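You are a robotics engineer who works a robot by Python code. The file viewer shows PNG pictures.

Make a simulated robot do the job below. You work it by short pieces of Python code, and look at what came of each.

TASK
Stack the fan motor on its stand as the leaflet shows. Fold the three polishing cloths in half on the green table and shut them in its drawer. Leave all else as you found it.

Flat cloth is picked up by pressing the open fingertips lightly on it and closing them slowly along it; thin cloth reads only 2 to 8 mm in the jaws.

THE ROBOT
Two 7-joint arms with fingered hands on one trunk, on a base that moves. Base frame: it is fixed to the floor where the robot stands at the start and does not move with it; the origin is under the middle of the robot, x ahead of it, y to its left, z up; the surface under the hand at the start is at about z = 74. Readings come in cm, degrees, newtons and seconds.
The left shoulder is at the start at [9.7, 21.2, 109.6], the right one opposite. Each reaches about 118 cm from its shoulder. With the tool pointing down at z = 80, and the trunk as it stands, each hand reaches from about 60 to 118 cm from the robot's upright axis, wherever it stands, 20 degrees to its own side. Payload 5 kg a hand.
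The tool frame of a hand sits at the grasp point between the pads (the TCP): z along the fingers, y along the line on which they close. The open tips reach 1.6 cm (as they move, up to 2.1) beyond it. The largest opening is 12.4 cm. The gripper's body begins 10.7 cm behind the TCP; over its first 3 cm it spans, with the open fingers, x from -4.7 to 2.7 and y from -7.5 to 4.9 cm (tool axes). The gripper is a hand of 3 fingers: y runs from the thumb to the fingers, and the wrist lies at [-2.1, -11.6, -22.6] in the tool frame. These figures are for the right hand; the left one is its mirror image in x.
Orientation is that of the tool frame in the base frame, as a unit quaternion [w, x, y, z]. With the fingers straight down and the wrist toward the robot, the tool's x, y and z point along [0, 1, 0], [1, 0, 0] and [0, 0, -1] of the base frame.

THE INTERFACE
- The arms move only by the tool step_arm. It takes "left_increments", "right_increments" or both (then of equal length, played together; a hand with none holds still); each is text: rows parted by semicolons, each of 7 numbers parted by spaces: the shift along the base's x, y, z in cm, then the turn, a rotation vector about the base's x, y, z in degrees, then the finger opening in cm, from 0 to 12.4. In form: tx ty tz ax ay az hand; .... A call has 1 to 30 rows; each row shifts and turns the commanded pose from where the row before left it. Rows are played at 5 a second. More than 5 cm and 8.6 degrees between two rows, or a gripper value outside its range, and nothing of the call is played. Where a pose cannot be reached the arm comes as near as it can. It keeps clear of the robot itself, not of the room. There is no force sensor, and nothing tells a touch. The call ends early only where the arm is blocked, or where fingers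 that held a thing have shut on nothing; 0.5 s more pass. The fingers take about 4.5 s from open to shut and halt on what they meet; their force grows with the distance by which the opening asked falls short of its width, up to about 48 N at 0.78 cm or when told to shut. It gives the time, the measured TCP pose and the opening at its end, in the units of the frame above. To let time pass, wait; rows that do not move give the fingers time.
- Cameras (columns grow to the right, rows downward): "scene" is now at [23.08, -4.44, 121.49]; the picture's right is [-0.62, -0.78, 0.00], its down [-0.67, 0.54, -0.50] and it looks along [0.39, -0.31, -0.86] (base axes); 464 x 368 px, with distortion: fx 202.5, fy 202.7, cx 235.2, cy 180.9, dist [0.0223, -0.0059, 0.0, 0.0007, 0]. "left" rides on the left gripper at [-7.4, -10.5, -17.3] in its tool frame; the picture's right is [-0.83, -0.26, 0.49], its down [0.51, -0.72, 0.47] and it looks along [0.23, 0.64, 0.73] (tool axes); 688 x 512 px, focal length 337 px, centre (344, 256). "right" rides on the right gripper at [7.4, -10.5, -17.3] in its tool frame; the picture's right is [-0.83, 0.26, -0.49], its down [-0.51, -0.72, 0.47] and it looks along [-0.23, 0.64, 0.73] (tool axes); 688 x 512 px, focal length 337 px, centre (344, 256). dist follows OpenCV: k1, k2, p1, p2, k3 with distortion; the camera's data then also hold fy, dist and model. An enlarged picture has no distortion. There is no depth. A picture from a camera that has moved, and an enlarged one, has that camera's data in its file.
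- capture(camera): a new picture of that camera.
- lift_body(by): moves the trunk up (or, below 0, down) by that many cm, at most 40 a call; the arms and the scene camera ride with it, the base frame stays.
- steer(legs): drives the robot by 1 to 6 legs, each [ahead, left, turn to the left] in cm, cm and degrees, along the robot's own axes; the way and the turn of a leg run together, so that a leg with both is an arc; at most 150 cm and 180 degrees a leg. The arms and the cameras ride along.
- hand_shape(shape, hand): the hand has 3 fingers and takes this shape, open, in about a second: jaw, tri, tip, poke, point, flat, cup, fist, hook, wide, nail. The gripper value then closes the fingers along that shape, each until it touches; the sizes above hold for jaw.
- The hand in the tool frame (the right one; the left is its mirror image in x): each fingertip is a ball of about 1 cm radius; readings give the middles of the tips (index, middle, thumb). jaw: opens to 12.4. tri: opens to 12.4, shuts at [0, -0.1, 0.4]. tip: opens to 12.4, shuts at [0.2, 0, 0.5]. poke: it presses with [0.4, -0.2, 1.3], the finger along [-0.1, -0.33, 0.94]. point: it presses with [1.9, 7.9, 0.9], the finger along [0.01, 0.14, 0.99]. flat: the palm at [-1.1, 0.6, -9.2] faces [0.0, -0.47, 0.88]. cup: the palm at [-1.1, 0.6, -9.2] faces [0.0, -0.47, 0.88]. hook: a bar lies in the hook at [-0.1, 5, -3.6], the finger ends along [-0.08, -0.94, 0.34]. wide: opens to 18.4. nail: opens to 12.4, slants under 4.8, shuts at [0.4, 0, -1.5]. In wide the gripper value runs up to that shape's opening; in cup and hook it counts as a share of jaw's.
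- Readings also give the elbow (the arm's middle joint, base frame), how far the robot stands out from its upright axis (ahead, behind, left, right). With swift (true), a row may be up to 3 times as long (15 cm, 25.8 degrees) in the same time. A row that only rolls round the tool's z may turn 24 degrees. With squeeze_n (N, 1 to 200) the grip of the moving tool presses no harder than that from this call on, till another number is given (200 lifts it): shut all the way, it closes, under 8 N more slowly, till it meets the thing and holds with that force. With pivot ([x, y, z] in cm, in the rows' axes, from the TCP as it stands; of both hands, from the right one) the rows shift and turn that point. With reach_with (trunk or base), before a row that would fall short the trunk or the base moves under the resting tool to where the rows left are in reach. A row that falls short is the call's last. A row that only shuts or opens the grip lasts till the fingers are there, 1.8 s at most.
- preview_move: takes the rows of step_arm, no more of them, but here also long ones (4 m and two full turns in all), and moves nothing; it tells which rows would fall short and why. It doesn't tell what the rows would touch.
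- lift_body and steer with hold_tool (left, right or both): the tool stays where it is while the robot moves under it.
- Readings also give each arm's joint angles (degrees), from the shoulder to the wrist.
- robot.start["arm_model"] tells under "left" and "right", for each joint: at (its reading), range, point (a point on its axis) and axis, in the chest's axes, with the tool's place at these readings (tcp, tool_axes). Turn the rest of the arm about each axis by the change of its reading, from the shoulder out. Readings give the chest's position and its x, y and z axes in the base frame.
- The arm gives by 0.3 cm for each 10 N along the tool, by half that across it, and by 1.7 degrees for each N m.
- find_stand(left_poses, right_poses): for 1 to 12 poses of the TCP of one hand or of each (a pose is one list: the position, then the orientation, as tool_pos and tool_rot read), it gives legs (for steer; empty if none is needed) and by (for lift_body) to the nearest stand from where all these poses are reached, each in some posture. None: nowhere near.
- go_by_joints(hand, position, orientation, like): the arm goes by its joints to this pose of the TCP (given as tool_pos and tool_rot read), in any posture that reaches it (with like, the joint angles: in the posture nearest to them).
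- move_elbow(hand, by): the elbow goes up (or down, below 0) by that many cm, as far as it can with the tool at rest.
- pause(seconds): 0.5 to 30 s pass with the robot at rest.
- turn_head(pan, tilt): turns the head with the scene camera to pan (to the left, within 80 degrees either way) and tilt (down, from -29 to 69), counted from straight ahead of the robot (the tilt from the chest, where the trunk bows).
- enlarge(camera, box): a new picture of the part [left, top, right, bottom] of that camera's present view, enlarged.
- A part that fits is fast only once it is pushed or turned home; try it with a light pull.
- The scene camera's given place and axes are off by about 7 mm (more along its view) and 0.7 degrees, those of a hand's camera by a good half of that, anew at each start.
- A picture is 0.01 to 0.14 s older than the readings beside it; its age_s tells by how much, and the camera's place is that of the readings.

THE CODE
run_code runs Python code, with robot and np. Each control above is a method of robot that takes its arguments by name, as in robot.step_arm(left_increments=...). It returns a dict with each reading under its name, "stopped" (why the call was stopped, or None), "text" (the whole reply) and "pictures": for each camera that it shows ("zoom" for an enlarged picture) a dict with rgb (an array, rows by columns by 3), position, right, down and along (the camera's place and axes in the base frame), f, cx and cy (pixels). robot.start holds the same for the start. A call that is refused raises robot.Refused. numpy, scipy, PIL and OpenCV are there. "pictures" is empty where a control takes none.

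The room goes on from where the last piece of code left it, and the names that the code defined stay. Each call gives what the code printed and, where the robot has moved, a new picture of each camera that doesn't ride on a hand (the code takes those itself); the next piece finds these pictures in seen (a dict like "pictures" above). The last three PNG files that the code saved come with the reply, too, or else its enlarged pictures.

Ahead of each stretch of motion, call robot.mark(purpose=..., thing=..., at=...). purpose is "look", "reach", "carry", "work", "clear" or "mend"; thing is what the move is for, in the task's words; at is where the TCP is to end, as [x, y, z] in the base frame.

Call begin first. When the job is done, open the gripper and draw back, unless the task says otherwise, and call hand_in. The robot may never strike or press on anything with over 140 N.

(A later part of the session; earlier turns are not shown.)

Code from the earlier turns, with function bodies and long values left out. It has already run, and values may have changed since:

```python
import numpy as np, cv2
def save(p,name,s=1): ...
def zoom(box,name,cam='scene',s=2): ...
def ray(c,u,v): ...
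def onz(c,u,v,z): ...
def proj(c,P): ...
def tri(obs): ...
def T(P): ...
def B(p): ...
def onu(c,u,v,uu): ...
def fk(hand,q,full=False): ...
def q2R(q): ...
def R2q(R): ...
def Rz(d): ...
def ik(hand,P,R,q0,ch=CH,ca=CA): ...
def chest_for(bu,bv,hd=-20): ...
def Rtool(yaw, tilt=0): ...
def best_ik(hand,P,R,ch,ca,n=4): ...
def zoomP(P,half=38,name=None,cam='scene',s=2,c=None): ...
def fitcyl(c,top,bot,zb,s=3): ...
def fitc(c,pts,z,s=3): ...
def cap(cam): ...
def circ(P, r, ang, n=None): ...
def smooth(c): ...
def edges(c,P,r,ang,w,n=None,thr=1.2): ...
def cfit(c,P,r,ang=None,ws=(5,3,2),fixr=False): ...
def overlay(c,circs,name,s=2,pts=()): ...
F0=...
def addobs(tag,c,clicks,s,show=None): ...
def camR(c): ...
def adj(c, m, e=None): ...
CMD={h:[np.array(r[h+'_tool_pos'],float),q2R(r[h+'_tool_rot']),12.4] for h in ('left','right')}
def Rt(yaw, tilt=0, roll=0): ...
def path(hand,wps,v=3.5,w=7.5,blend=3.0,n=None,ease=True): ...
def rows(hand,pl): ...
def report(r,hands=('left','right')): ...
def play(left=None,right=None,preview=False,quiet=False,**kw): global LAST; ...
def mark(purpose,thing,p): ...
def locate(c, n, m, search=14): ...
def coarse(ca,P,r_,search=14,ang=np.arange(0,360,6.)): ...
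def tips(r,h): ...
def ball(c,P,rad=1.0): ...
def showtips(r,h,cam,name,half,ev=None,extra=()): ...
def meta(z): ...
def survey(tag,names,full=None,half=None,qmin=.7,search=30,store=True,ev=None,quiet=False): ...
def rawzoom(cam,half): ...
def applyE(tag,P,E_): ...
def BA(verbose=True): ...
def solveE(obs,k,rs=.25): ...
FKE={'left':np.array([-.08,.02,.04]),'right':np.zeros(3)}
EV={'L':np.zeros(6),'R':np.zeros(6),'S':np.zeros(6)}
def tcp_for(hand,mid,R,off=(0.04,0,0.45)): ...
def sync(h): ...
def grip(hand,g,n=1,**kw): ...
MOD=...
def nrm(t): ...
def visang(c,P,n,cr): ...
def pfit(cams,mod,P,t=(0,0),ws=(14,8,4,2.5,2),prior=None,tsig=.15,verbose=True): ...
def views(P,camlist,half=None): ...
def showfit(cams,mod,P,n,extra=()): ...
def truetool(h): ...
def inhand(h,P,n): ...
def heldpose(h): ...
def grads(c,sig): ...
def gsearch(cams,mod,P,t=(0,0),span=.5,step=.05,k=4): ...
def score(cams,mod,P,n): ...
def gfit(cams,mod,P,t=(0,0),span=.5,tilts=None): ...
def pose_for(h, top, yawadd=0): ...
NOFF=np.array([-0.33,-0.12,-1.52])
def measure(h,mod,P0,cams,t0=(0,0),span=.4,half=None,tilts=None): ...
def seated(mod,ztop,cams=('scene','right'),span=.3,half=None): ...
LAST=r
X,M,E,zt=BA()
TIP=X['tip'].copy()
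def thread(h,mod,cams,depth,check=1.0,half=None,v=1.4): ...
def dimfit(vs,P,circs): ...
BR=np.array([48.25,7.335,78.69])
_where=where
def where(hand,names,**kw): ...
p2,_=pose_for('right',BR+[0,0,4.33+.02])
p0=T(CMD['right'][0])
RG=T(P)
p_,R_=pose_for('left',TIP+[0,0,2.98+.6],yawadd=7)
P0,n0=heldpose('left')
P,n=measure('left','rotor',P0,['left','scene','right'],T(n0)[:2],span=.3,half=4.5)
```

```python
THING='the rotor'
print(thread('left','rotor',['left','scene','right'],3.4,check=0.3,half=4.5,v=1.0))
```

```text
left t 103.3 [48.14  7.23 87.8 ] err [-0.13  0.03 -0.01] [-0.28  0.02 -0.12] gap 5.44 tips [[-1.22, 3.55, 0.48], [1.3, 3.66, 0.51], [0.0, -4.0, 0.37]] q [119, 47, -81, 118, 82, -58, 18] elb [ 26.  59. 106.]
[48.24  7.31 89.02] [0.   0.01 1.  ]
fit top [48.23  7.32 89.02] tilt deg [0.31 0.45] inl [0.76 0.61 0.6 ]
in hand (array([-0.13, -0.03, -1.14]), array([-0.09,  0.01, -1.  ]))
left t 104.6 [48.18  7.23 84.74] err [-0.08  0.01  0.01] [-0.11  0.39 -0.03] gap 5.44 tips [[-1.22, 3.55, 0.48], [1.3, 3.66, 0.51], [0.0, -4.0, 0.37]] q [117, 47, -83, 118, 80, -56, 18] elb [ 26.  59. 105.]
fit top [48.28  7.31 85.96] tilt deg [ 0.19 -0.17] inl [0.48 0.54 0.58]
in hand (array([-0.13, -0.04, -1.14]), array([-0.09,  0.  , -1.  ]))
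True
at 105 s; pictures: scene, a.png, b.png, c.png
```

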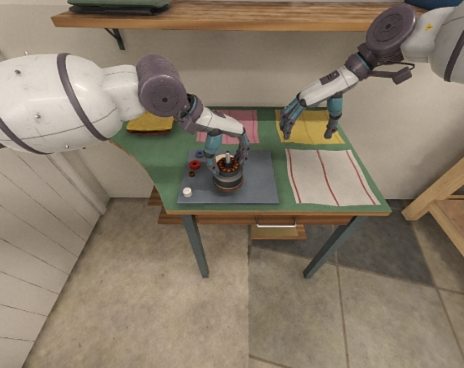

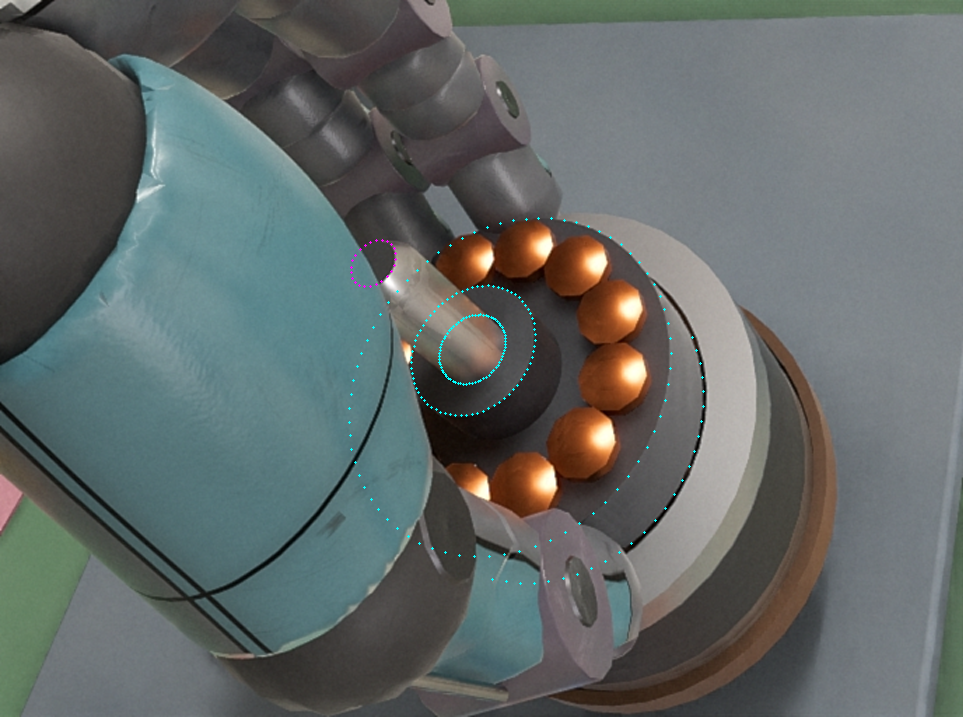

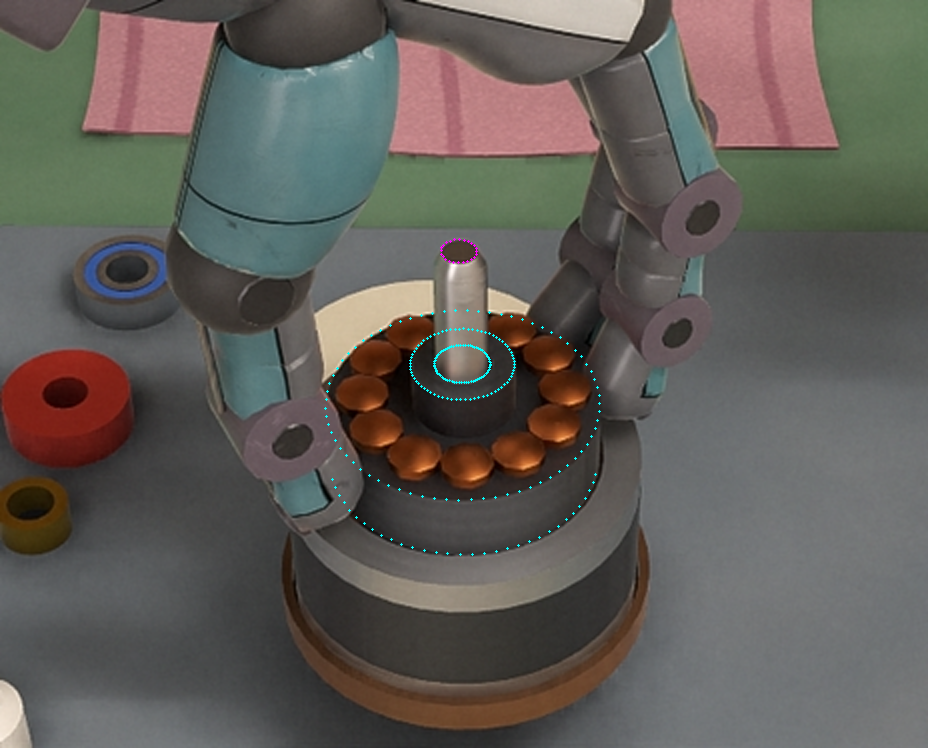

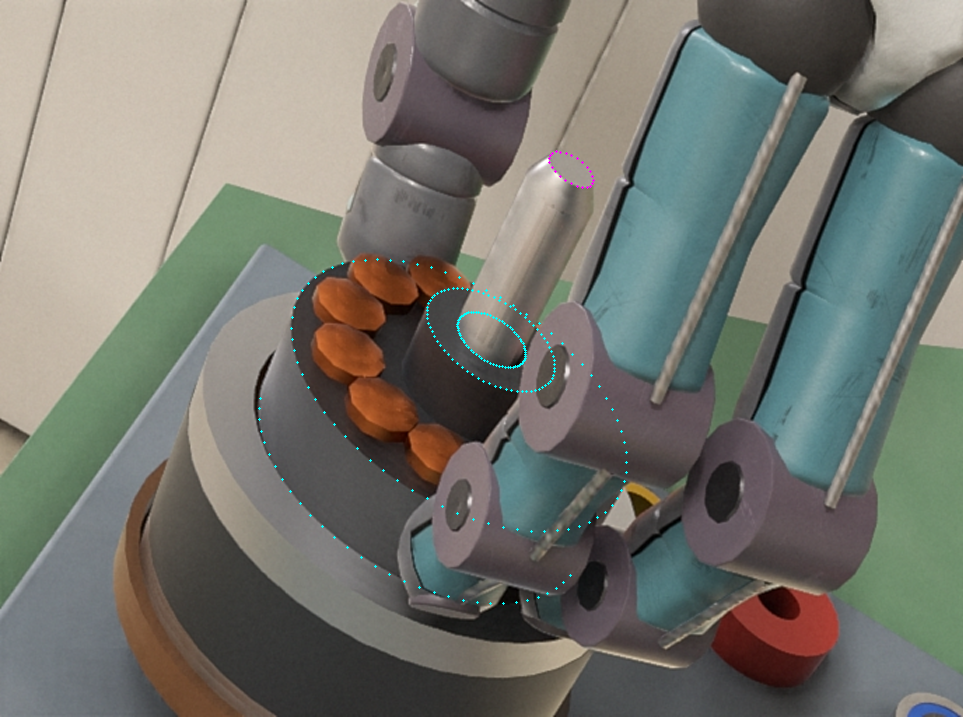

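```python
mark('clear','the rotor',T(CMD['left'][0])+[0,0,7.5])
r=grip('left',7.2,1)
sync('left'); p0=T(CMD['left'][0])
Rg=Rt(-75,0,0)
FKE['left']=np.array([.05,.07,.12])
gL=tcp_for('left',[*X['cream'][:2],zt+1.58],Rg,off=(0,0.08,0.42))
mark('reach','the cream cover',gL)
r=play(path('left',[(p0+[0,0,7.6],None,7.2),([gL[0],gL[1],91.5],Rg,4.2),(gL+[0,0,2.6],Rg,4.2)],v=3.2,blend=1.5))
where('left',['cream','rings','tip','brass','red','cap2'],quiet=False)
MOD['rotorhub']=dict(h=2.98,c=[(0,1.19,'t'),(0,.635,'t')])
seated('rotorhub',83.07,('scene','right','left'),half=4.5,span=.2)
```

```text
left t 106.3 [48.19  7.23 84.75] err [-0.07  0.01  0.02] [-0.11  0.39 -0.03] gap 7.06 tips [[-1.21, 4.46, 0.56], [1.11, 4.47, 0.52], [-0.02, -4.76, 0.51]] q [117, 47, -83, 118, 80, -56, 18] elb [ 26.  59. 105.]
left t 109.0 [58.32  8.81 79.79] err [ 0.04 -0.02 -0.07] [ 0.1  -0.33 -0.16] gap 4.14 tips [[-1.17, 3.17, 0.52], [1.29, 3.06, 0.5], [0.06, -3.23, 0.32]] q [113, 40, -81, 97, 94, -57, -24] elb [ 29.  55. 101.]
Lx cream [ 0.09 -0.06  0.  ] 4.581 0.8
Lx rings [ 0.14 -0.    0.  ] 3.301 0.92
Lx tip [0.13 0.05 0.  ] 0.394 0.93
Lx brass [ 0.08 -0.1   0.  ] 0.991 0.36
Lx red [ 0.08 -0.09  0.  ] 1.791 0.48
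Lx cap2 [-0.09 -0.11  0.  ] 0.795 0.0
left seen ['cream', 'rings', 'tip'] rms 0.13 true-reckoned [-0.    0.16  0.17] rot [ 0.02 -0.02  0.12]
fit top [48.18  7.31 83.12] tilt deg [ 0.15 -0.1 ] inl [0.71 0.71 0.6 ]
expected top 83.07
at 109 s; pictures: scene, a.png, b.png, c.png
```

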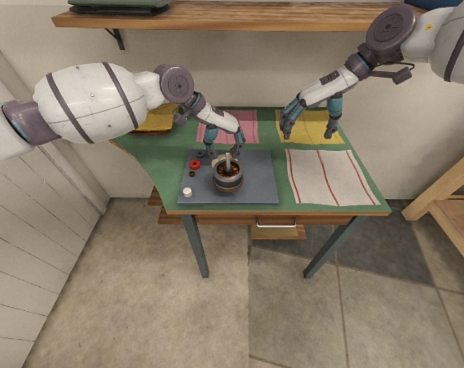

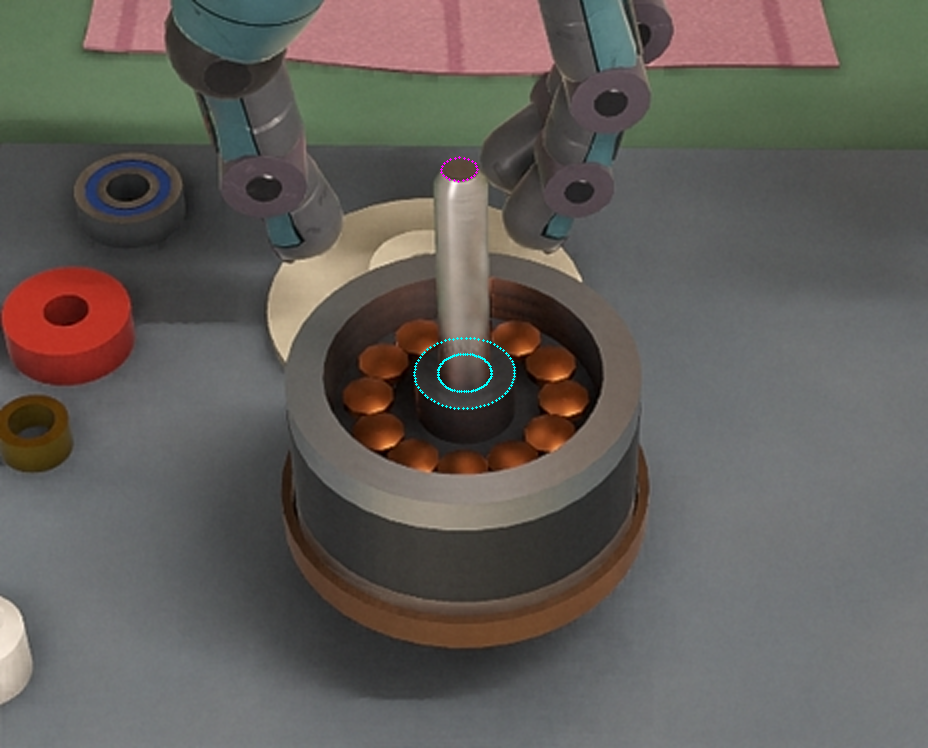

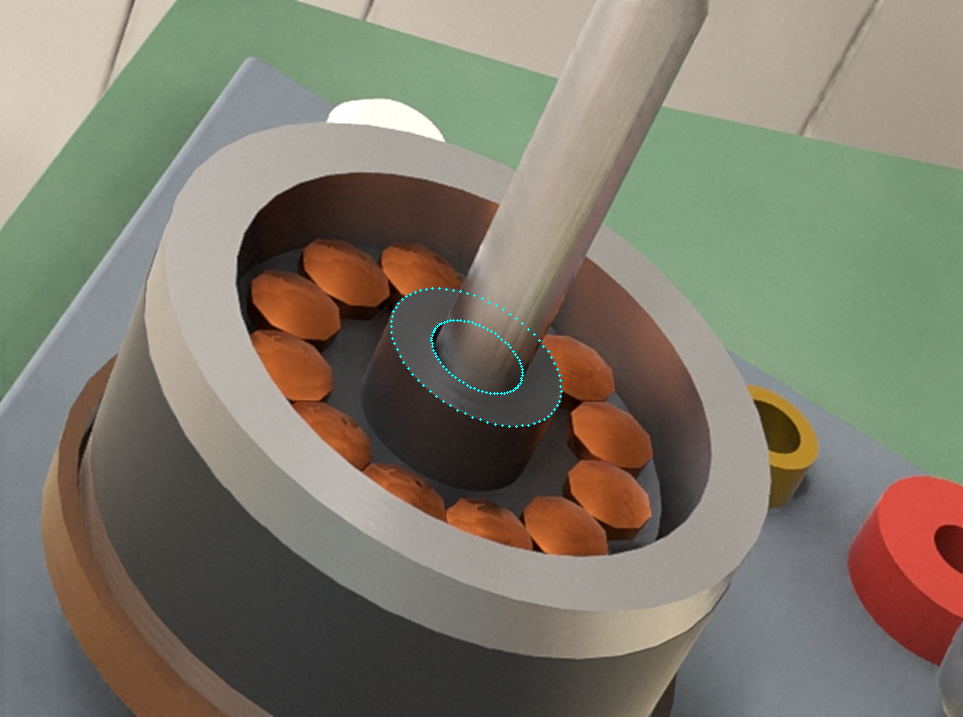

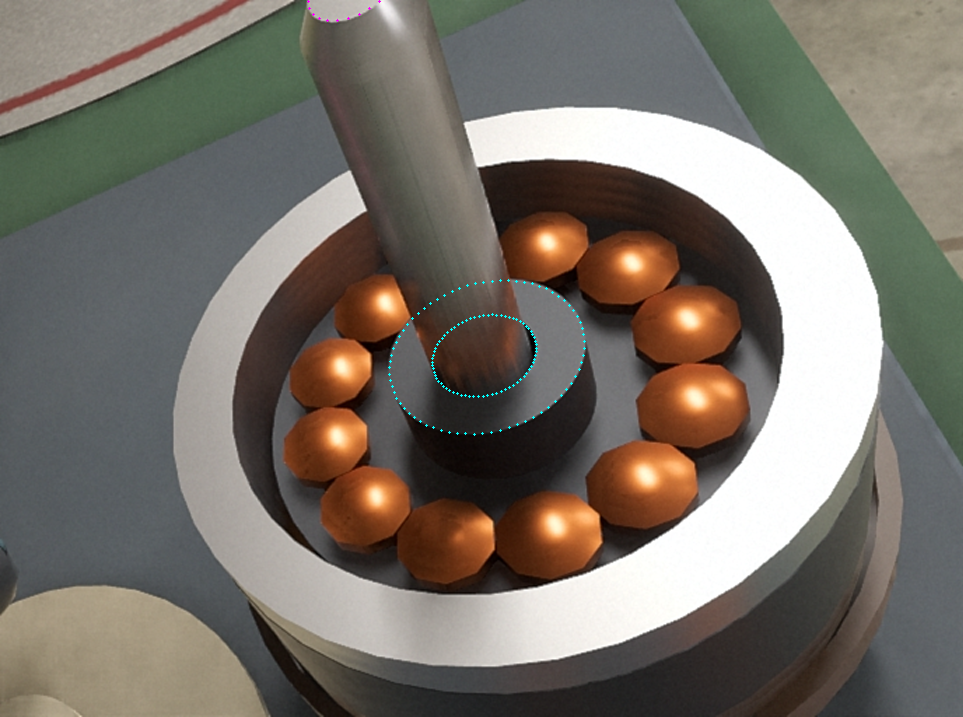

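```python
sync('left')
MOD['cream']=dict(h=1.79,c=[(0,1.595,'t'),(0,.635,'t'),(-1.41,4.59,'t'),(-1.79,4.59,'o')])
gL=tcp_for('left',[*X['cream'][:2],zt+1.58],Rg,off=(0.03,0.03,0.42))
r=play(path('left',[(gL,Rg,4.2)],v=1.0))
r=grip('left',0,1,squeeze_n=7)
mark('carry','the cream cover',TIP+[0,0,2.8])
r=play(path('left',[(gL+[.4,0,3],Rg,0)],v=1,ease=False))
P,n=measure('left','cream',B([*(X['cream'][:2]+[.4,0]),zt+1.79+3]),['left','scene','right'],half=5.5)
```

```text
left t 110.1 [58.31  8.71 77.21] err [-0.01  0.02 -0.01] [ 0.07 -0.22 -0.16] gap 4.14 tips [[-1.17, 3.17, 0.52], [1.29, 3.06, 0.5], [0.06, -3.23, 0.32]] q [111, 40, -81, 96, 93, -56, -24] elb [ 29.  55. 100.]
left t 111.4 [58.31  8.71 77.18] err [-0.01  0.02 -0.04] [ 0.04  0.25 -0.16] gap 2.38 tips [[-1.21, 1.95, 0.47], [1.29, 2.03, 0.5], [0.0, -2.37, 0.28]] q [111, 40, -81, 96, 93, -56, -24] elb [ 29.  55. 100.]
left t 112.7 [58.67  8.72 80.2 ] err [-0.05  0.04 -0.02] [ 0.04  0.25 -0.16] gap 2.09 tips [[-1.21, 1.95, 0.47], [1.29, 2.03, 0.5], [-0.16, -2.4, 0.3]] q [113, 40, -81, 96, 95, -58, -24] elb [ 30.  55. 102.]
fit top [58.73  8.86 80.05] tilt deg [ 0.37 -0.71] inl [0.71 0.58 0.46]
in hand (array([0.07, 0.03, 0.32]), array([-0.  ,  0.01, -1.  ]))
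at 113 s; pictures: scene, a.png, b.png, c.png
```

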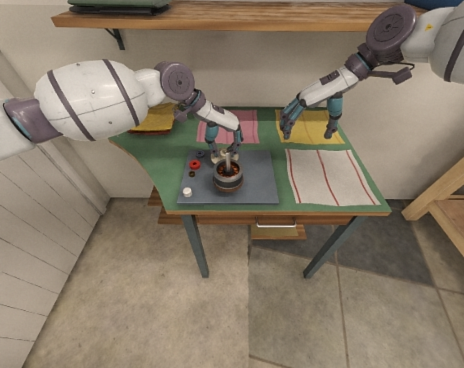

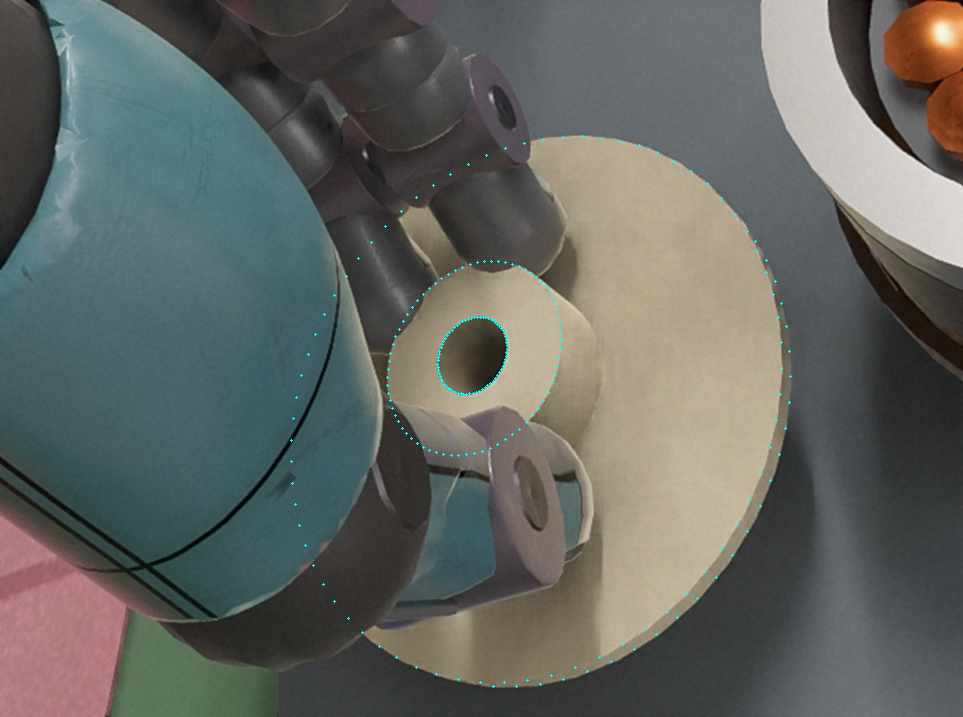

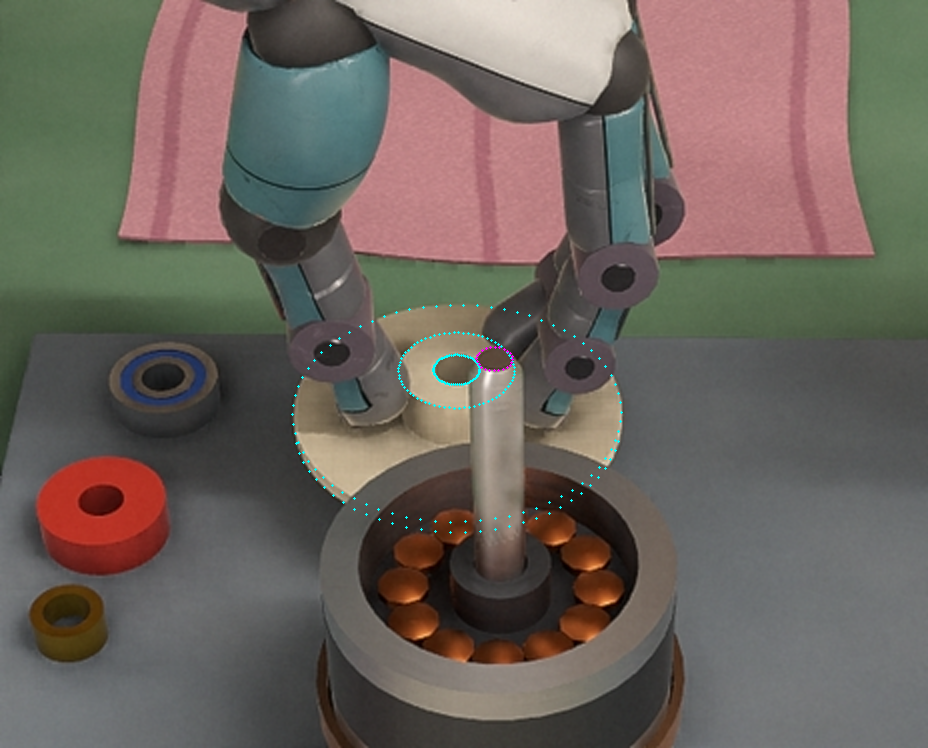

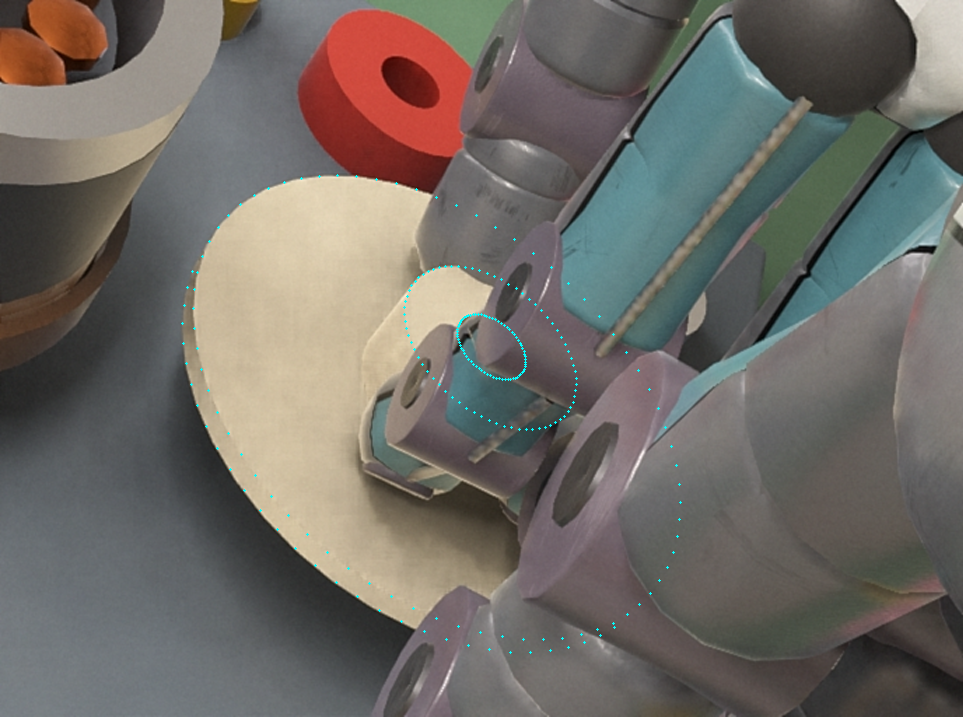

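```python
p_,R_=pose_for('left',TIP+[0,0,1.79+.6],yawadd=15)
p0=T(CMD['left'][0])
mark('carry','the cream cover',p_)
r=play(path('left',[([p0[0],p0[1],85.5],None,0),([56.5,8.6,p_[2]+1.2],None,0),(p_+[1.5,0,1.0],R_,0),(p_,R_,0)],v=3,blend=1.5))
EV['L'][:3]=B([.12,.08,.08]);EV['L'][3:]=0;FKE['left']=np.array([.12,.08,.08])
where('left',['brass','red','cap2'])
P0,n0=heldpose('left'); print(T(P0),T(n0))
P,n=measure('left','cream',P0,['left','scene','right'],T(n0)[:2],span=.3,half=5.5);print('bottom',T(P-1.79*n))
```

```text
left t 114.9 [48.21  7.14 91.93] err [-0.01  0.    0.03] [-0.19  0.05 -0.13] gap 2.09 tips [[-1.31, 1.95, 0.54], [1.29, 2.03, 0.5], [-0.16, -2.4, 0.3]] q [123, 47, -80, 119, 84, -60, 13] elb [ 27.  59. 108.]
left seen ['red'] rms 0.01 true-reckoned [0.11 0.1  0.08] rot [ 0.04 -0.05  0.01]
[48.39  7.23 91.69] [-0.  0.  1.]
fit top [48.35  7.21 91.7 ] tilt deg [-0.17  0.3 ] inl [0.7  0.66 0.26]
in hand (array([0.02, 0.03, 0.31]), array([ 0.  ,  0.01, -1.  ]))
bottom [48.35  7.2  89.91]
at 115 s; pictures: scene, a.png, b.png, c.png
```

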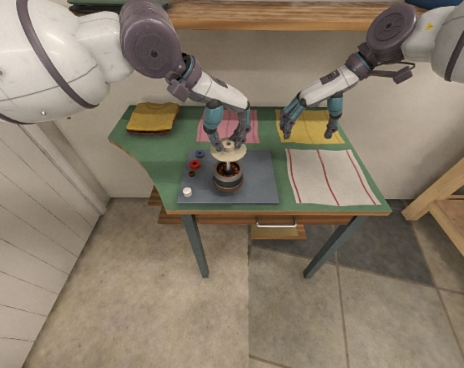

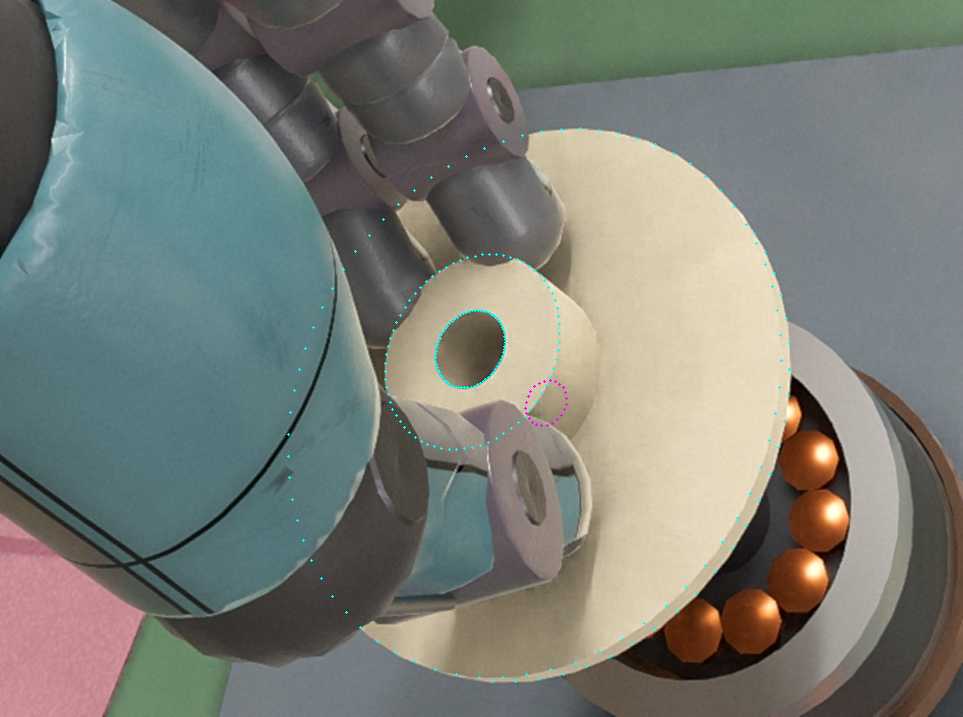

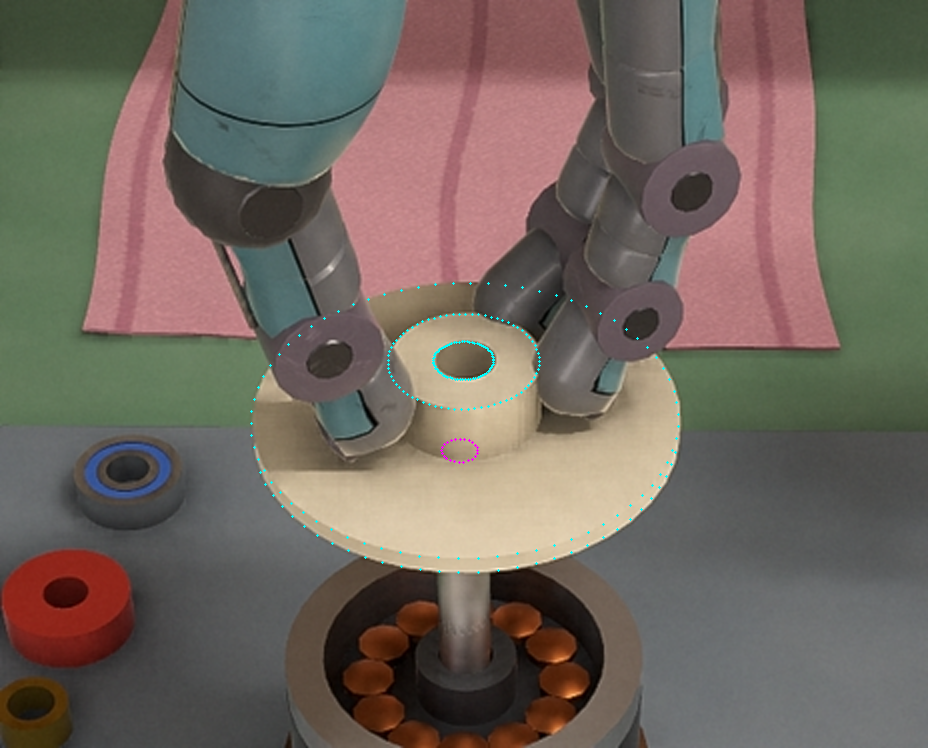

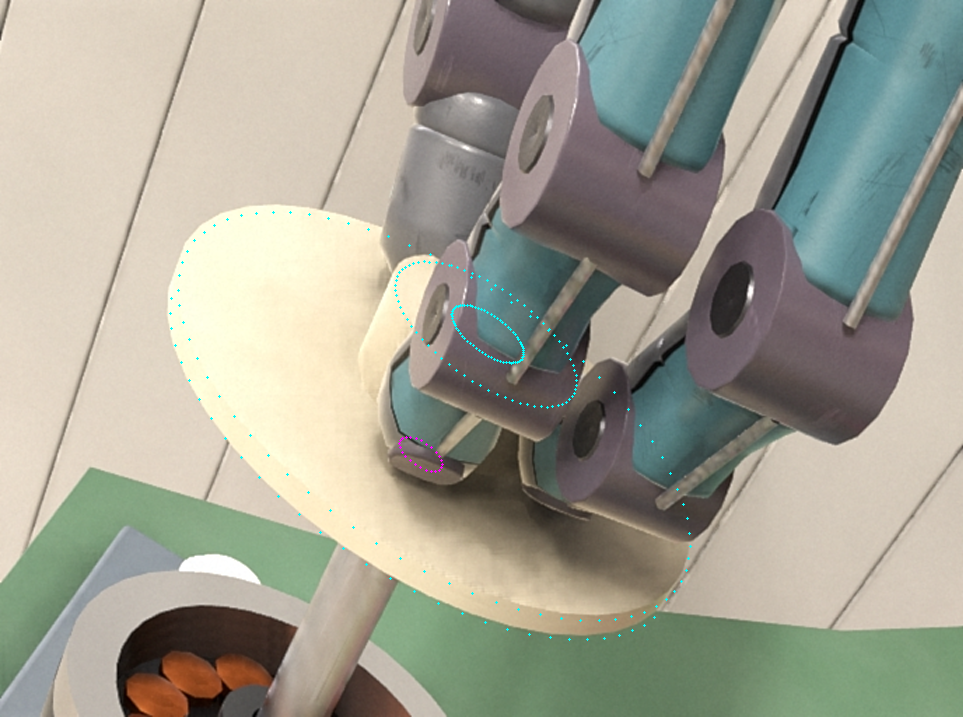

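```python
RG[2]=83.1
where('right',['rings','red','b2','brass'],search=10,quiet=False)
survey('Sx',['red','b2','brass','cap2','rings'],store=False,ev=np.zeros(6),search=5)
P,n=measure('left','cream',P,['scene','right'],T(n)[:2],span=.2,half=5.5);print('bottom',T(P-1.79*n))
P,n=measure('left','cream',P,['left','scene','right'],T(n)[:2],span=.2,half=5.5);print('bottom',T(P-1.79*n))
```

```text
Rx rings [ 0.   -0.01  0.  ] 3.322 0.94
Rx red [ 0.   -0.01  0.  ] 1.798 0.97
Rx b2 [ 0.   -0.01  0.  ] 1.262 1.0
Rx brass [-0.01 -0.01  0.  ] 1.007 0.58
right seen ['rings', 'red', 'b2'] rms 0.05 true-reckoned [-0.13 -0.02 -0.16] rot [-0.11  0.18  0.01]
Sx red [-0.01 -0.02  0.  ] 1.796 0.94
Sx b2 [ 0.   -0.02  0.  ] 1.267 1.0
Sx brass [-0.01 -0.02  0.  ] 0.979 0.94
Sx cap2 [ 0.05 -0.05  0.  ] 0.807 0.81
Sx rings [ 0.01 -0.01  0.  ] 3.323 0.87
fit top [48.27  7.17 91.79] tilt deg [-0.3   0.18] inl [0.79 0.49]
in hand (array([-0.08,  0.03,  0.22]), array([-0.  ,  0.01, -1.  ]))
bottom [48.27  7.16 90.  ]
fit top [48.29  7.23 91.78] tilt deg [-0.49 -0.34] inl [0.69 0.43 0.41]
in hand (array([-0.02, -0.01,  0.22]), array([-0.01,  0.02, -1.  ]))
bottom [48.31  7.24 89.99]
at 115 s; pictures: a.png, b.png, c.png
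```

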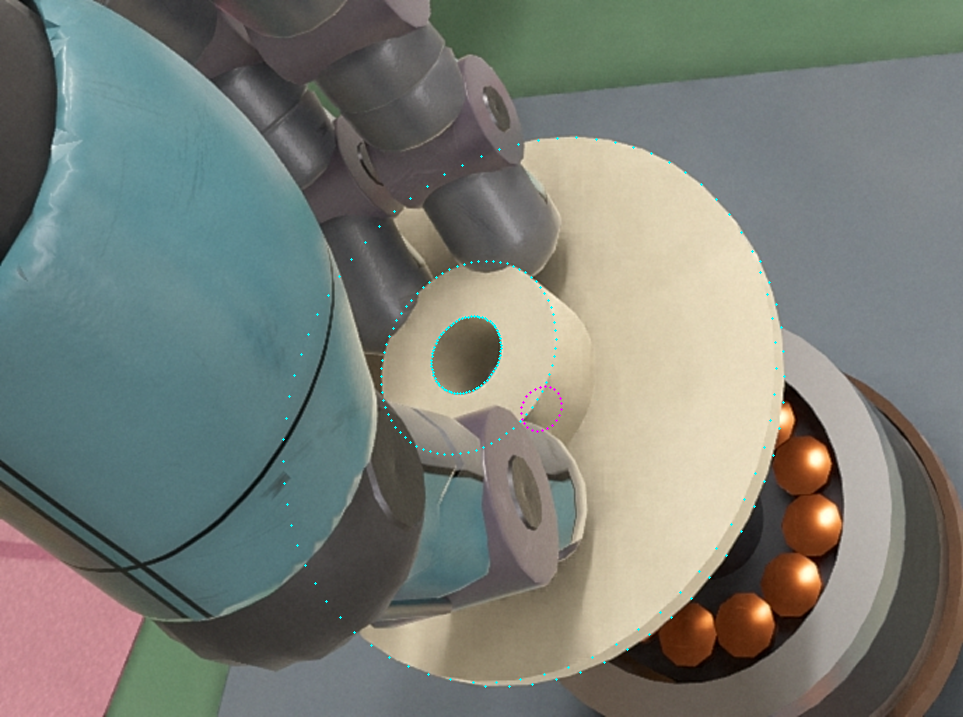

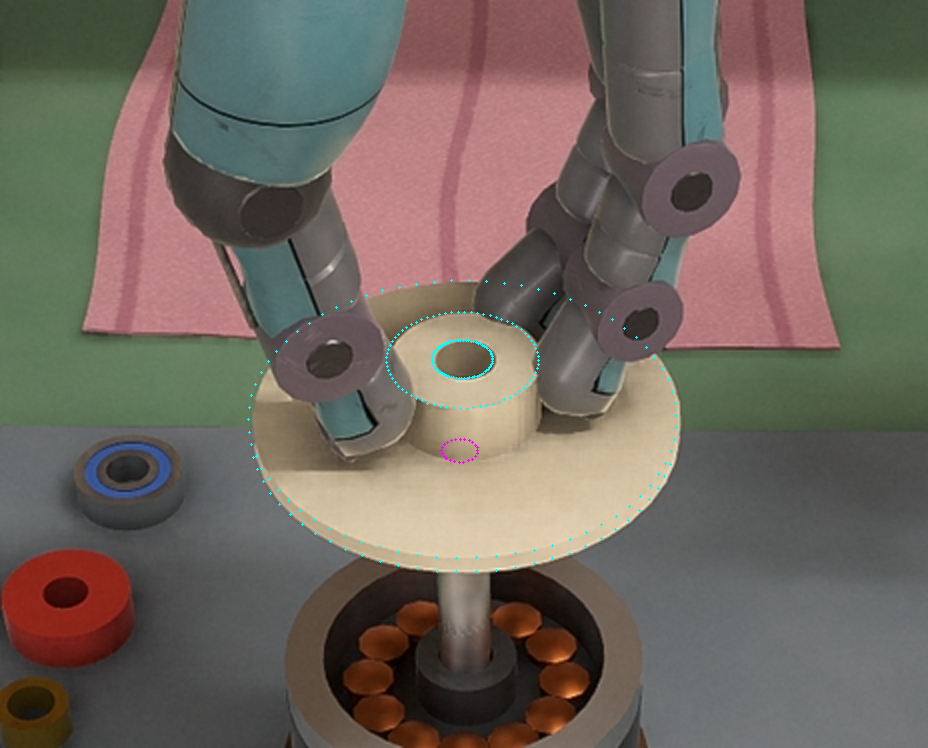

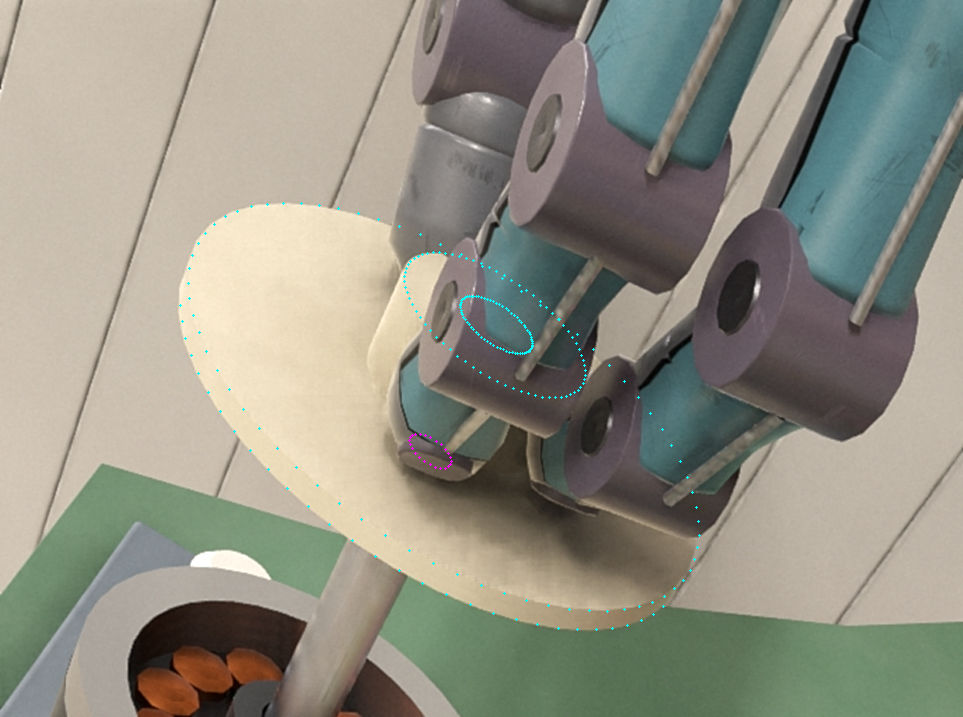

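```python
inhand('left',B([48.28,7.20,91.79]),nrm(np.radians([-.3,0])))
THING='the cream cover'
print(thread('left','cream',['scene','right'],4.4,check=0.6,half=5.5,v=1.1))
```

```text
in hand (array([-0.05,  0.01,  0.22]), array([-0.  ,  0.01, -1.  ]))
left t 116.4 [48.18  7.29 88.81] err [ 0.02  0.03 -0.04] [-0.19 -0.25 -0.24] gap 2.09 tips [[-1.31, 1.95, 0.54], [1.29, 2.03, 0.5], [-0.16, -2.4, 0.3]] q [120, 47, -81, 119, 81, -59, 13] elb [ 26.  59. 107.]
[48.26  7.35 88.67] [-0.01  0.    1.  ]
fit top [48.26  7.32 88.67] tilt deg [-0.18  0.13] inl [0.65 0.48]
in hand (array([-0.06,  0.03,  0.22]), array([ 0.  ,  0.01, -1.  ]))
left t 118.0 [48.15  7.28 85.07] err [ 0.02  0.01 -0.05] [-0.36  0.19  0.32] gap 2.12 tips [[-1.09, 2.0, 0.62], [1.26, 1.95, 0.52], [-0.01, -2.36, 0.37]] q [118, 47, -83, 119, 78, -57, 13] elb [ 26.  59. 105.]
fit top [48.18  7.35 84.95] tilt deg [-0.81  0.13] inl [0.65 0.45]
in hand (array([-0.07, -0.02,  0.2 ]), array([-0.02,  0.  , -1.  ]))
True
at 118 s; pictures: scene, a.png, b.png
```

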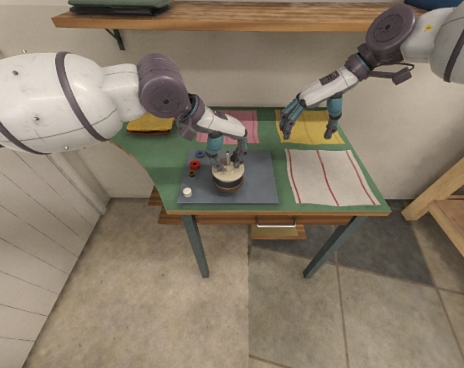

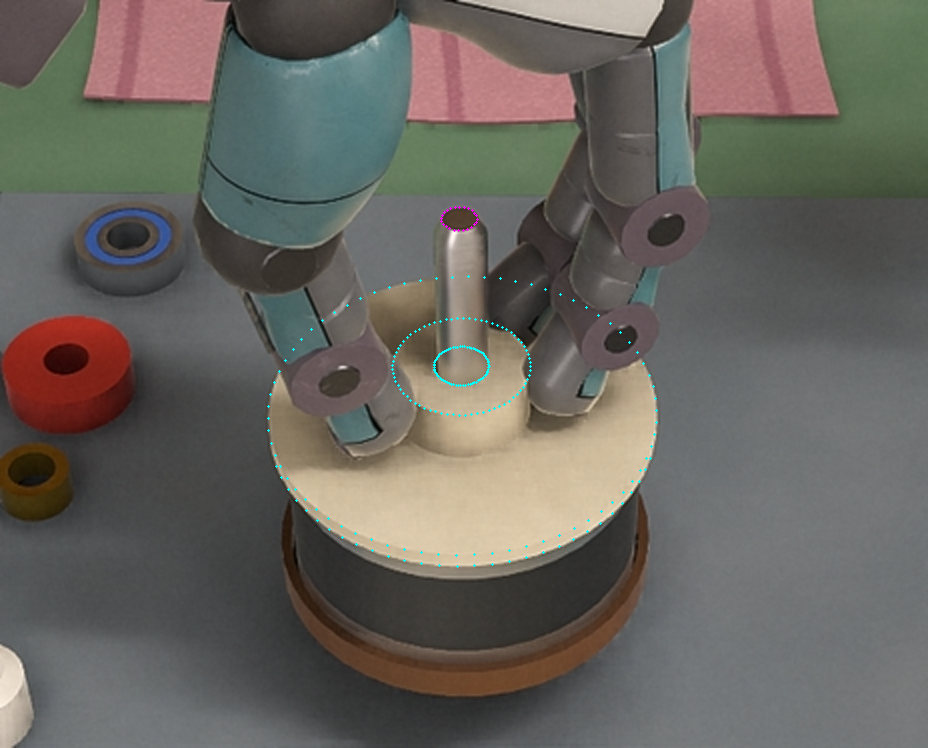

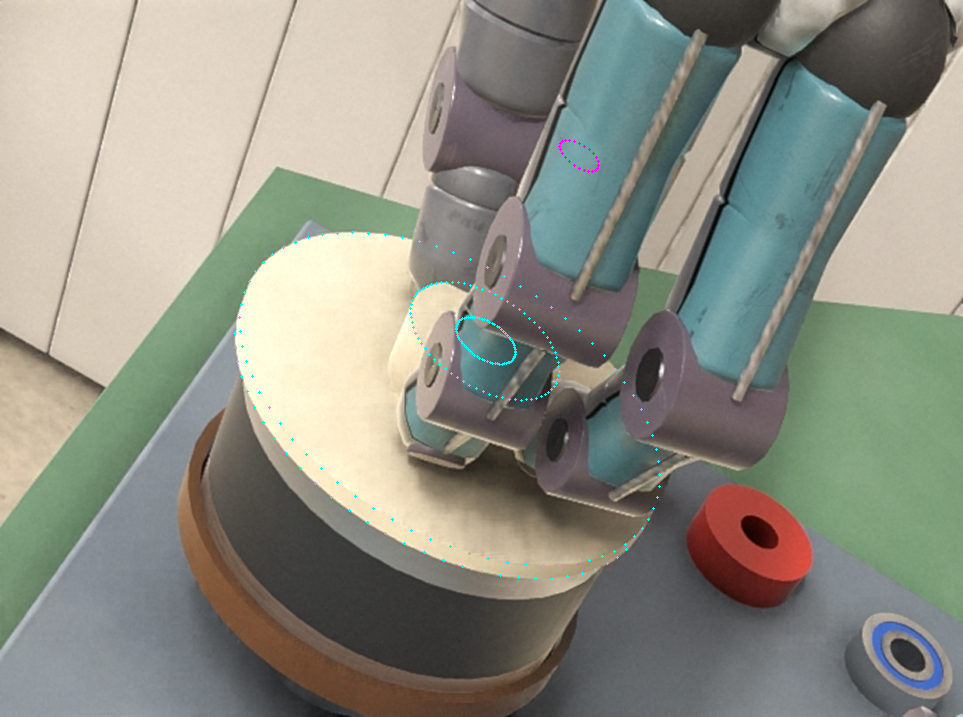

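```python
mark('clear','the cream cover',T(CMD['left'][0])+[0,0,7])
r=grip('left',4.0,1)
sync('left'); p0=T(CMD['left'][0])
Rg=Rt(-65,0,-4)
FKE['left']=np.array([0,.12,.17])
goal=tcp_for('left',[*X['b2'][:2],zt+1.15],Rg,off=NOFF)
mark('reach','the second bearing',goal)
r=play(path('left',[(p0+[0,0,7.3],None,4.5),([57,13.5,91.5],Rg,8),(goal+[0,0,9],Rg,11)],v=3.5,blend=1.5),quiet=True)
r=robot.hand_shape(shape='nail',hand='left'); CMD['left'][2]=11.6
r=play(path('left',[(goal+[0,0,3.5],Rg,4.3)],v=1.4)+[(B(goal+[0,0,2.2]),Rg,4.3)])
P=seated('cream',84.89,('scene','right'),half=5.5); F0['creams']=(*T(P),4.59); F0['creams']=(T(P)[0],T(P)[1],T(P)[2]-1.41,4.59)
where('left',['b2','red','brass','creams','tip'],quiet=False)
showtips(LAST,'left','left','c.png',110,EV['L'])
```

```text
left t 119.4 [48.14  7.26 85.12] err [ 0.01 -0.   -0.  ] [-0.36  0.19  0.44] gap 4.1 tips [[-1.38, 2.99, 0.46], [1.16, 2.92, 0.52], [0.08, -3.14, 0.3]] q [118, 47, -83, 119, 78, -57, 13] elb [ 26.  59. 105.]
left t 124.6 [62.81 17.7  76.96] err [-0.01 -0.05 -0.06] [ 0.18 -0.28 -0.19] gap 4.97 tips [[-0.24, 3.31, -1.32], [1.28, -0.42, -5.7], [-0.29, -3.26, -1.62]] q [110, 44, -80, 90, 98, -57, -26] elb [ 27.  58. 100.]
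fit top [48.19  7.34 84.94] tilt deg [-0.09 -0.05] inl [0.8  0.77]
expected top 84.89
Lx b2 [0.06 0.02 0.  ] 1.266 0.89
Lx red [0.09 0.   0.  ] 1.784 0.94
Lx brass [ 0.11 -0.    0.  ] 0.995 0.99
Lx creams [0.2  0.17 0.  ] 4.546 0.54
Lx tip [-0.01 -0.52  0.  ] 0.4 0.0
left seen ['b2', 'red', 'brass'] rms 0.06 true-reckoned [-0.01  0.12  0.17] rot [ 0.   -0.07 -0.05]
at 125 s; pictures: scene, a.png, b.png, c.png
```

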